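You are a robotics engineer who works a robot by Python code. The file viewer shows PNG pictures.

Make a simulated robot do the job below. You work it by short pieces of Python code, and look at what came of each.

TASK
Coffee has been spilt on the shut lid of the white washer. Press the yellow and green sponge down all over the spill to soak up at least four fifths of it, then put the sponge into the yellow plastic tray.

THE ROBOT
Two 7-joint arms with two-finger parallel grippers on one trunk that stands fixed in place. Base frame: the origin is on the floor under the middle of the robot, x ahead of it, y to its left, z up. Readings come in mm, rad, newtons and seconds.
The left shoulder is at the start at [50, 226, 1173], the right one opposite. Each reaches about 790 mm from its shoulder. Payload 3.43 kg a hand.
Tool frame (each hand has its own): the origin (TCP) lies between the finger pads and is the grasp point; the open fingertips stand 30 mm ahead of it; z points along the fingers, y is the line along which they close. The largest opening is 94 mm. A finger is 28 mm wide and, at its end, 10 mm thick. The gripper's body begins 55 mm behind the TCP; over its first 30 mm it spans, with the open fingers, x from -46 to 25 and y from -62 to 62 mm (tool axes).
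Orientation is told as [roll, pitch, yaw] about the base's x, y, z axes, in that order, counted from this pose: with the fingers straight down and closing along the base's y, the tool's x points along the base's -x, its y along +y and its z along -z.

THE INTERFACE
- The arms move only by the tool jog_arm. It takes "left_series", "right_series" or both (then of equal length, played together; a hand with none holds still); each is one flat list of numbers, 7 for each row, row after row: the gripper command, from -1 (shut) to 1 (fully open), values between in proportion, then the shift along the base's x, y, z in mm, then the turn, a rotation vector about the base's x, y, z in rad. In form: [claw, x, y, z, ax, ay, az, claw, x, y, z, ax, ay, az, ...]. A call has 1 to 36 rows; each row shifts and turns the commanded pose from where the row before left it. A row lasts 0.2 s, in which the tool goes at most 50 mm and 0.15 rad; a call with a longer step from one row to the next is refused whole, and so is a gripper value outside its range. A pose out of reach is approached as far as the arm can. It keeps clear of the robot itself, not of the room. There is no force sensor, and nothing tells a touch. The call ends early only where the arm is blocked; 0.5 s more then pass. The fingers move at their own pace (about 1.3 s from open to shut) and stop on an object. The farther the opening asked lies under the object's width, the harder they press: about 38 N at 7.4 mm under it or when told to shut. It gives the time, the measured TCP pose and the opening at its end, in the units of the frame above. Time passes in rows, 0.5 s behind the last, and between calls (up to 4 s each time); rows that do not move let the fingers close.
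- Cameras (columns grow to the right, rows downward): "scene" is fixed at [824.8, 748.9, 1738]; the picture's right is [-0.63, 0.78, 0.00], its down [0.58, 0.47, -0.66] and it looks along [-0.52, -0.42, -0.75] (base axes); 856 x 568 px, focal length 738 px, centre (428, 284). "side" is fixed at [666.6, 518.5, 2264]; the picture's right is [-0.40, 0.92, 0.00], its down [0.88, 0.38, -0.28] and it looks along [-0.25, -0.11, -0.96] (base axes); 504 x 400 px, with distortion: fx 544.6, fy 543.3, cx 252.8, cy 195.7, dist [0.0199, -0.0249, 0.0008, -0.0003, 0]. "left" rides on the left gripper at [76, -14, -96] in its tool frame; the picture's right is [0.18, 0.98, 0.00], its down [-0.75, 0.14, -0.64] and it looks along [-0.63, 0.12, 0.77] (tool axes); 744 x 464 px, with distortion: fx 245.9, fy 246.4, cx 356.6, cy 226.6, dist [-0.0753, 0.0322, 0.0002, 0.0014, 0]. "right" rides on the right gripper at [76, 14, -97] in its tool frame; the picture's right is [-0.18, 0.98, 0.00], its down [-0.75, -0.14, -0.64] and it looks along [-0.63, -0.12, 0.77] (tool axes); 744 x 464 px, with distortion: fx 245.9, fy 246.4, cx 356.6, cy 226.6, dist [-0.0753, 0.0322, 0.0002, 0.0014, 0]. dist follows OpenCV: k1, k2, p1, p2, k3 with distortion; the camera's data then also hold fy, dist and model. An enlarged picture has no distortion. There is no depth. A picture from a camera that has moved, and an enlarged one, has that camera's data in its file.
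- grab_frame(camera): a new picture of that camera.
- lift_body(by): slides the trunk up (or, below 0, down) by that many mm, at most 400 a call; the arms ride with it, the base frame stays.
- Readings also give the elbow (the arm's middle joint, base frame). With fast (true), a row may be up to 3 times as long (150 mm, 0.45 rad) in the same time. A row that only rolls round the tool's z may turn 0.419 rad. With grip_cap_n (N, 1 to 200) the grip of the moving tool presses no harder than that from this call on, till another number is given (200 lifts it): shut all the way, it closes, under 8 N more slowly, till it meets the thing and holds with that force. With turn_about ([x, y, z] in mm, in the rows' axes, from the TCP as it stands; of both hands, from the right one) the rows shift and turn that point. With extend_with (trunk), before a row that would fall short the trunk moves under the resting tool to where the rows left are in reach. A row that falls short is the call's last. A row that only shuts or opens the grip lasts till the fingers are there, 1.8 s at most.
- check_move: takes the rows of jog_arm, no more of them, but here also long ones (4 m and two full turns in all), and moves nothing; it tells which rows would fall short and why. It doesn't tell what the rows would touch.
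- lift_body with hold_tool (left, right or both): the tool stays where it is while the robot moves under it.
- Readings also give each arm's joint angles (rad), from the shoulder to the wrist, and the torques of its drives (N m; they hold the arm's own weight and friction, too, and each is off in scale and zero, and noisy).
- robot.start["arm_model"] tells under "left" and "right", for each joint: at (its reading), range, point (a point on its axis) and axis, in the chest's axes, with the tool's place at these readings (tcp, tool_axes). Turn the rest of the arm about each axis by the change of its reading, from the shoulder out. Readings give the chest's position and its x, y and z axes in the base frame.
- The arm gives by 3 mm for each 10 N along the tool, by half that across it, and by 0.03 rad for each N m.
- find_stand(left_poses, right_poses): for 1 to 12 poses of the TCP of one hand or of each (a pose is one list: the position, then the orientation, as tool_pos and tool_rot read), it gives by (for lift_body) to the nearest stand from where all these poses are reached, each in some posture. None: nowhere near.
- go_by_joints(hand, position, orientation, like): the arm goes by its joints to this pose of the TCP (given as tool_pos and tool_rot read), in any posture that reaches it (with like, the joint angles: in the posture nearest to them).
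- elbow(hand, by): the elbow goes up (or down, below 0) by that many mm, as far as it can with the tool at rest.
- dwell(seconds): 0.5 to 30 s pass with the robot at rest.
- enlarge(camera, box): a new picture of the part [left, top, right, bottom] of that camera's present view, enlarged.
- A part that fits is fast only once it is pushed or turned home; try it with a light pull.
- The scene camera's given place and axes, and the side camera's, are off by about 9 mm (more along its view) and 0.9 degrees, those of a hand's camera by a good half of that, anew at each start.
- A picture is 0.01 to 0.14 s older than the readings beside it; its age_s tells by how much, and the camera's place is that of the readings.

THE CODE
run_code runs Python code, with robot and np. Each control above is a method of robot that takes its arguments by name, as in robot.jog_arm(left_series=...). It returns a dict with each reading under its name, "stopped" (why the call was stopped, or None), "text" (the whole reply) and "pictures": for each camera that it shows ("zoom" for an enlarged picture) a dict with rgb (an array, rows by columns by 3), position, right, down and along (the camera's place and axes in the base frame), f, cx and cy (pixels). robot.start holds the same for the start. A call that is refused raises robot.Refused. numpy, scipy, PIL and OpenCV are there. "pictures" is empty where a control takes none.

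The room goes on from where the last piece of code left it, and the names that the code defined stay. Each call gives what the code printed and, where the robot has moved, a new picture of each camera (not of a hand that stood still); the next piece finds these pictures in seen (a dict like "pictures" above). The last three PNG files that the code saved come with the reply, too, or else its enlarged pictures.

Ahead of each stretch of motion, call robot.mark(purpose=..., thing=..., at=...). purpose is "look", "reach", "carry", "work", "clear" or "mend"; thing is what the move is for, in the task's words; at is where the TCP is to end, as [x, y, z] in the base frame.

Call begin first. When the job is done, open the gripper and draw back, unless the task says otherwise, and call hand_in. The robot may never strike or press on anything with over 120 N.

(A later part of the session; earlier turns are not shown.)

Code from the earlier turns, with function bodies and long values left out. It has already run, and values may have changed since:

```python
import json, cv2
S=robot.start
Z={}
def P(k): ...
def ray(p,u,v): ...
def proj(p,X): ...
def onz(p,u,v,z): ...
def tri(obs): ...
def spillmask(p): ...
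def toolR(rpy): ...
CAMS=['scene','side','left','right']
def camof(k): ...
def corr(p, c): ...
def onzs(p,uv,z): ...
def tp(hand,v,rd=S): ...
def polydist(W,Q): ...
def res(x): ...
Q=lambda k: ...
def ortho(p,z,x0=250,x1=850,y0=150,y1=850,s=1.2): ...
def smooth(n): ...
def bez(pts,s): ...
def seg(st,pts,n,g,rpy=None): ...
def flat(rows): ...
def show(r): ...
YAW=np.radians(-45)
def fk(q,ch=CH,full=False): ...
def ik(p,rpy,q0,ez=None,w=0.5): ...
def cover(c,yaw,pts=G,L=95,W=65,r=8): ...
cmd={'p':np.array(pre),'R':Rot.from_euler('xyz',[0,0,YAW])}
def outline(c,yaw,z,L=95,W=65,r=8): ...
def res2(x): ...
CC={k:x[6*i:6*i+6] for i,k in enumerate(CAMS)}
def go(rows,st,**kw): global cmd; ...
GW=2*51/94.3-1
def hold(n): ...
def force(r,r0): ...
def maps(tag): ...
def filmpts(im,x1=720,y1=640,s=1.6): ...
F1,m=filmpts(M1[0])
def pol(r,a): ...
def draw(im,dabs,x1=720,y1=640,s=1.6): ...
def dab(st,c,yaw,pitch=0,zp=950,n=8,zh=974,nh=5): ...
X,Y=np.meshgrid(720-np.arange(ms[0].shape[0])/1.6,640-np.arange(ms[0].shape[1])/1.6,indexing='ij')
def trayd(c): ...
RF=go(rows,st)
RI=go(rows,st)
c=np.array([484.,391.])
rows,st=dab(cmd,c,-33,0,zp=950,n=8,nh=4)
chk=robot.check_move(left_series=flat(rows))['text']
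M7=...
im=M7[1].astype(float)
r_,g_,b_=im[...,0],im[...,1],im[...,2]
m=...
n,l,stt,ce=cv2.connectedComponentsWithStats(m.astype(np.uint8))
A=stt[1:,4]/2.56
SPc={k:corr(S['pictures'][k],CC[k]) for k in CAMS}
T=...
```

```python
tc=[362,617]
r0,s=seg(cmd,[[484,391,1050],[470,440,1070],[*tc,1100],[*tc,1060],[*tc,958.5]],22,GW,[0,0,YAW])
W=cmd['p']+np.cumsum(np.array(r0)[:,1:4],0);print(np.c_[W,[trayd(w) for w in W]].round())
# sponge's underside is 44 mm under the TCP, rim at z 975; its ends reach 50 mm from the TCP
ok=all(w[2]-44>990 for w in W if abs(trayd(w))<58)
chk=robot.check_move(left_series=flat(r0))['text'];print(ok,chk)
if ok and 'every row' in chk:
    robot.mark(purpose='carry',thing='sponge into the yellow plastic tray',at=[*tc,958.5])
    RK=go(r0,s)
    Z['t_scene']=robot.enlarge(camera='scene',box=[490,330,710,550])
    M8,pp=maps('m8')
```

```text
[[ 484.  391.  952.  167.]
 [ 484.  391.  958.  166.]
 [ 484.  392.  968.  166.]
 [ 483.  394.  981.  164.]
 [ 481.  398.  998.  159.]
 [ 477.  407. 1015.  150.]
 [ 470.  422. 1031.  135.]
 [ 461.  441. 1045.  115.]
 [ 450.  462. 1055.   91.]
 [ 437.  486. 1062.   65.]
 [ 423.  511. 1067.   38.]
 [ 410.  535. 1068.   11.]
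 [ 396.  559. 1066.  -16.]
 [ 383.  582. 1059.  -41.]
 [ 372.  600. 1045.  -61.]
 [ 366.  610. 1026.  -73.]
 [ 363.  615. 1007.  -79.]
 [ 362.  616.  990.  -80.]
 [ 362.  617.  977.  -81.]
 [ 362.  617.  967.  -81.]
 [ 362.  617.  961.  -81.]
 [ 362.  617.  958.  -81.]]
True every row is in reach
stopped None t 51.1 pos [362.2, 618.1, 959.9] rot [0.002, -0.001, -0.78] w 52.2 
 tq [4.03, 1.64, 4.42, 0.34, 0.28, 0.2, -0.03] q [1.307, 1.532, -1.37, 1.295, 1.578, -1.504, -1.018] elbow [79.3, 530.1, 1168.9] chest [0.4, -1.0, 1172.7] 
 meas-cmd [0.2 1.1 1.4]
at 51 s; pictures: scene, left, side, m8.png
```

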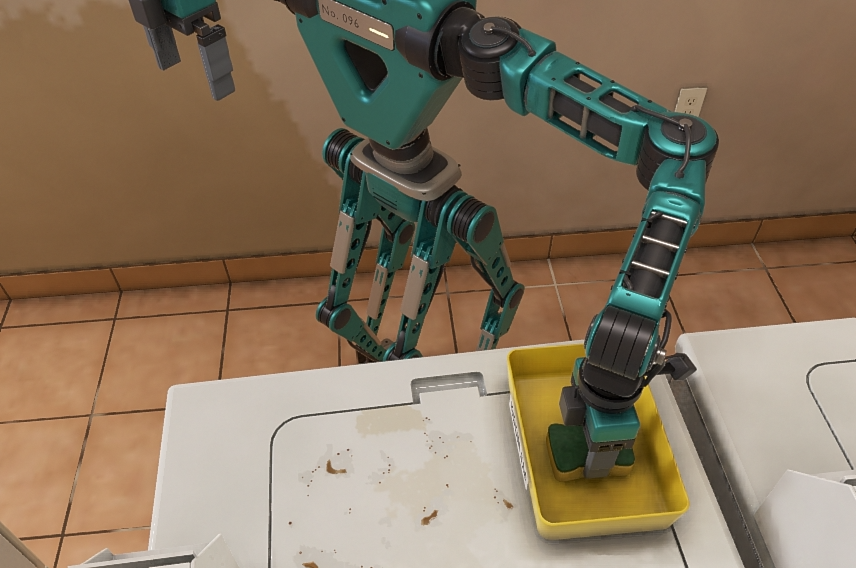

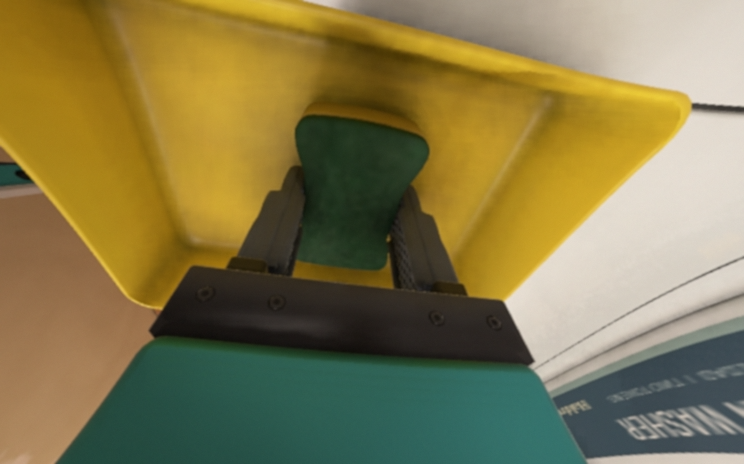

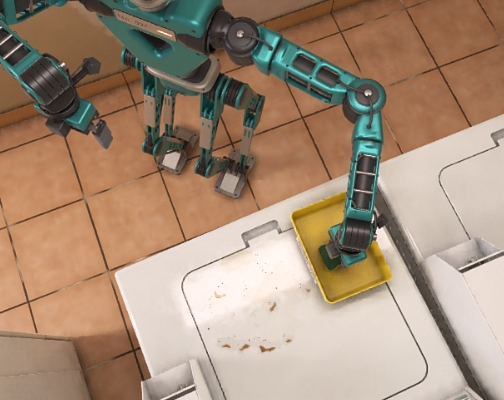

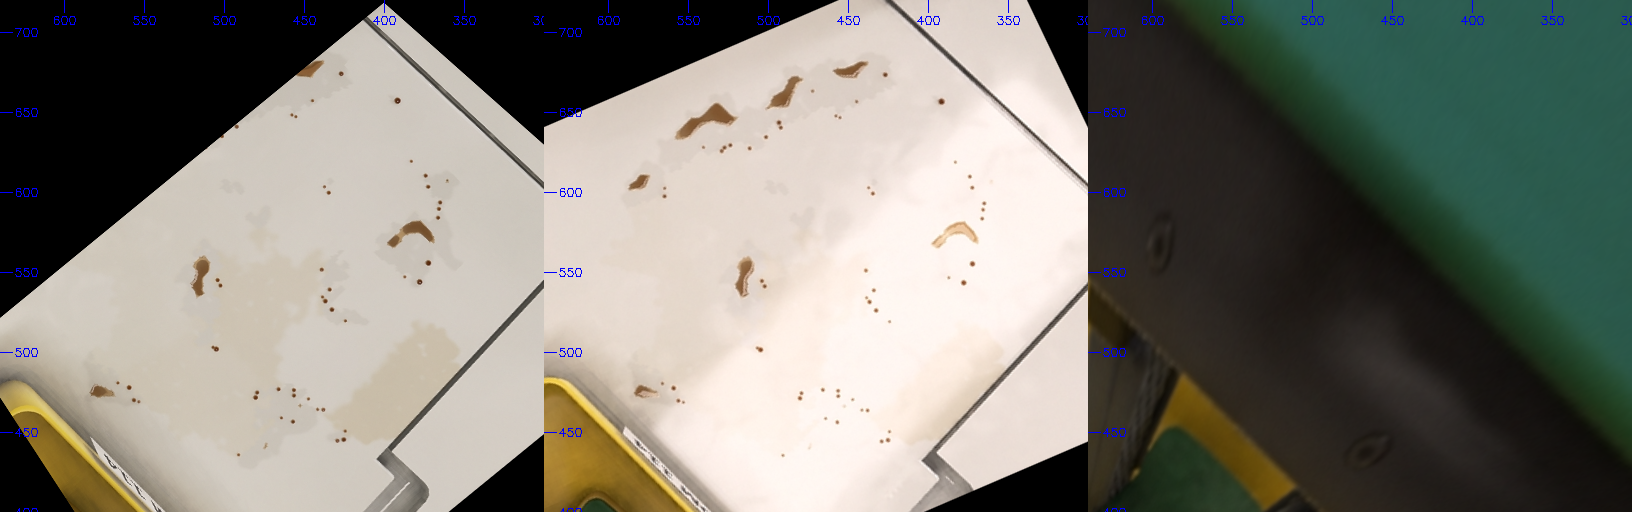

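```python
r2,s2=seg(cmd,[[*tc,1040],[365,590,1090]],8,1)
rows=[[1,0,0,0,0,0,0]]+r2
chk=robot.check_move(left_series=flat(rows))['text'];print(chk)
if 'every row' in chk:
    robot.mark(purpose='clear',thing='sponge in the yellow plastic tray',at=[365,590,1090])
    RL=go(rows,s2)
    Z['t2_scene']=robot.enlarge(camera='scene',box=[490,330,710,550])
    Z['t2_side']=robot.enlarge(camera='side',box=[180,180,420,370])
    Z['t2_left']=robot.enlarge(camera='left',box=[200,20,520,260])
```

```text
every row is in reach
stopped None t 54.0 pos [364.7, 590.7, 1091.3] rot [0.003, -0.001, -0.788] w 93.8 
 tq [5.26, -0.53, 4.62, 0.69, 0.08, -0.08, -0.03] q [1.506, 1.482, -1.134, 1.34, 1.473, -1.929, -0.949] elbow [97.1, 527.2, 1177.8] chest [0.6, -0.8, 1172.6] 
 meas-cmd [-0.3  0.7  1.3]
at 54 s; pictures: scene, left, side, 139_zoom.png, 140_zoom.png, 141_zoom.png
```

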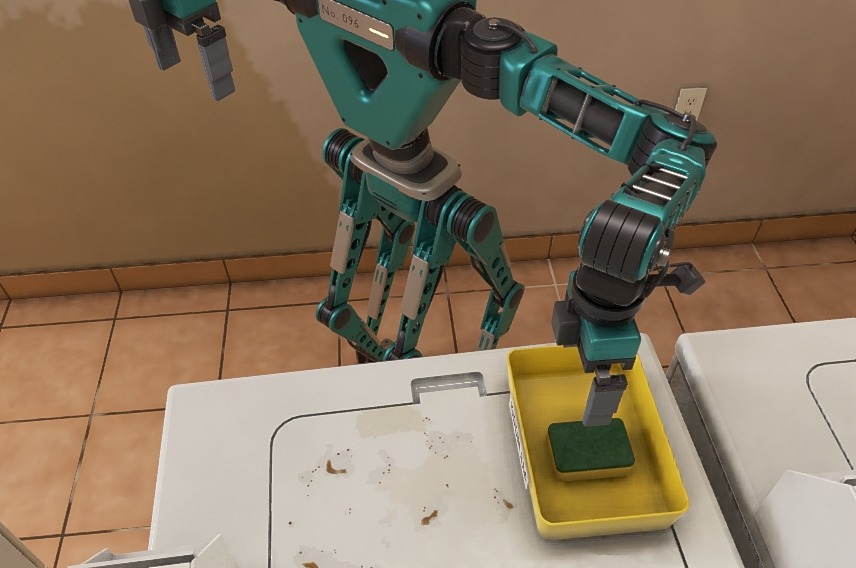

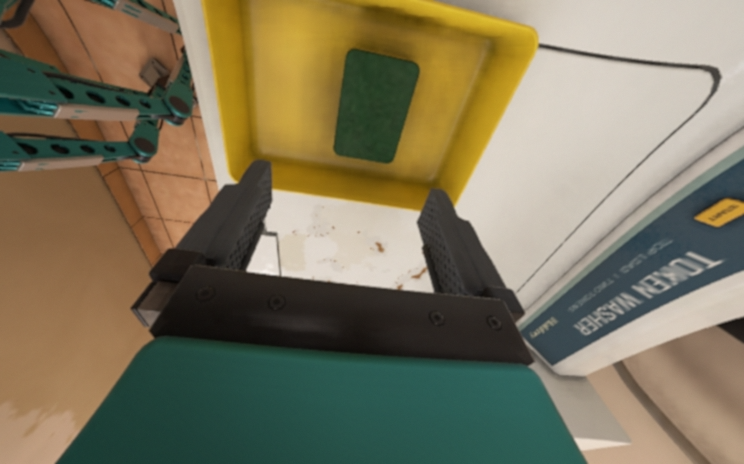

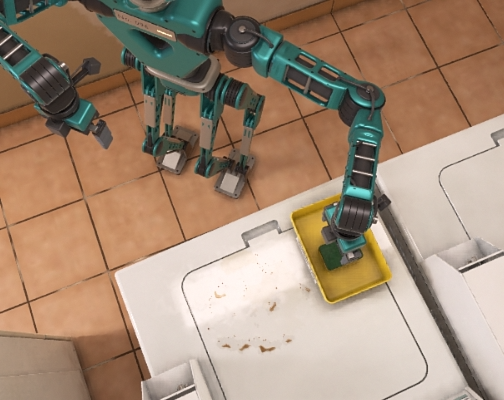

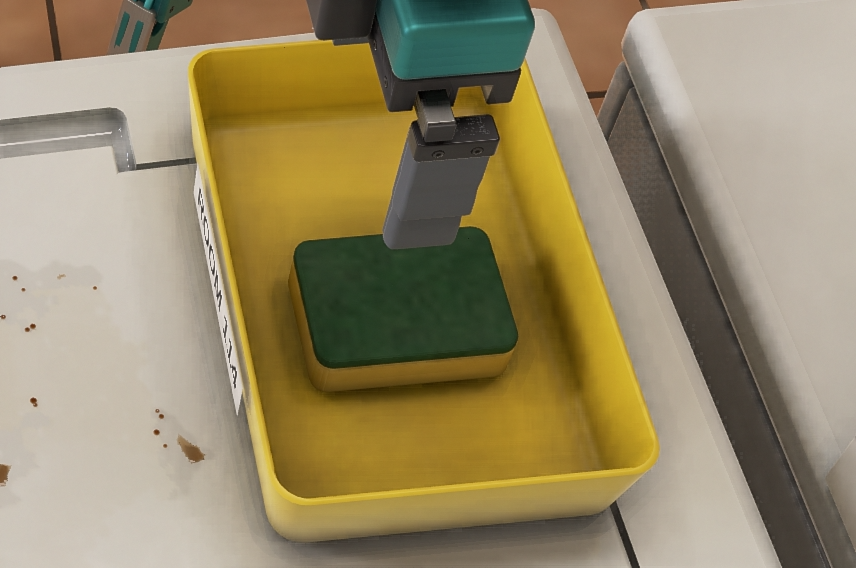

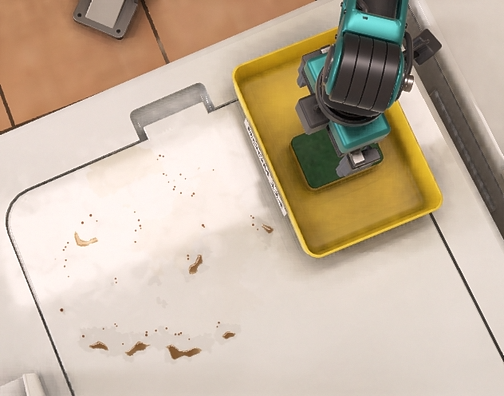

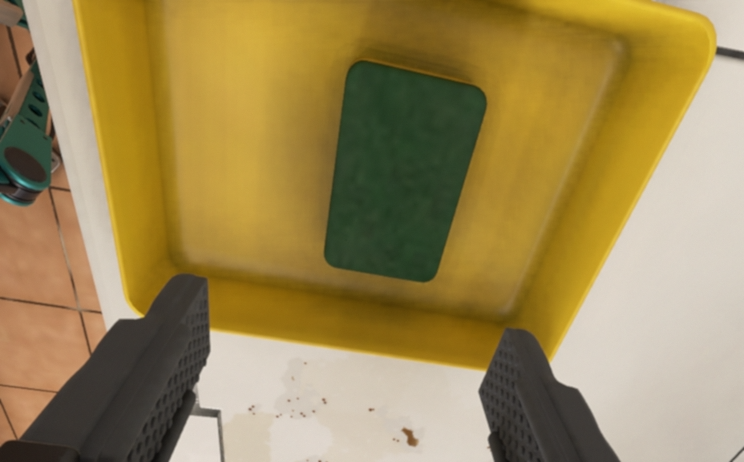

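Request:
hand_in()

```text
Handed in.
```

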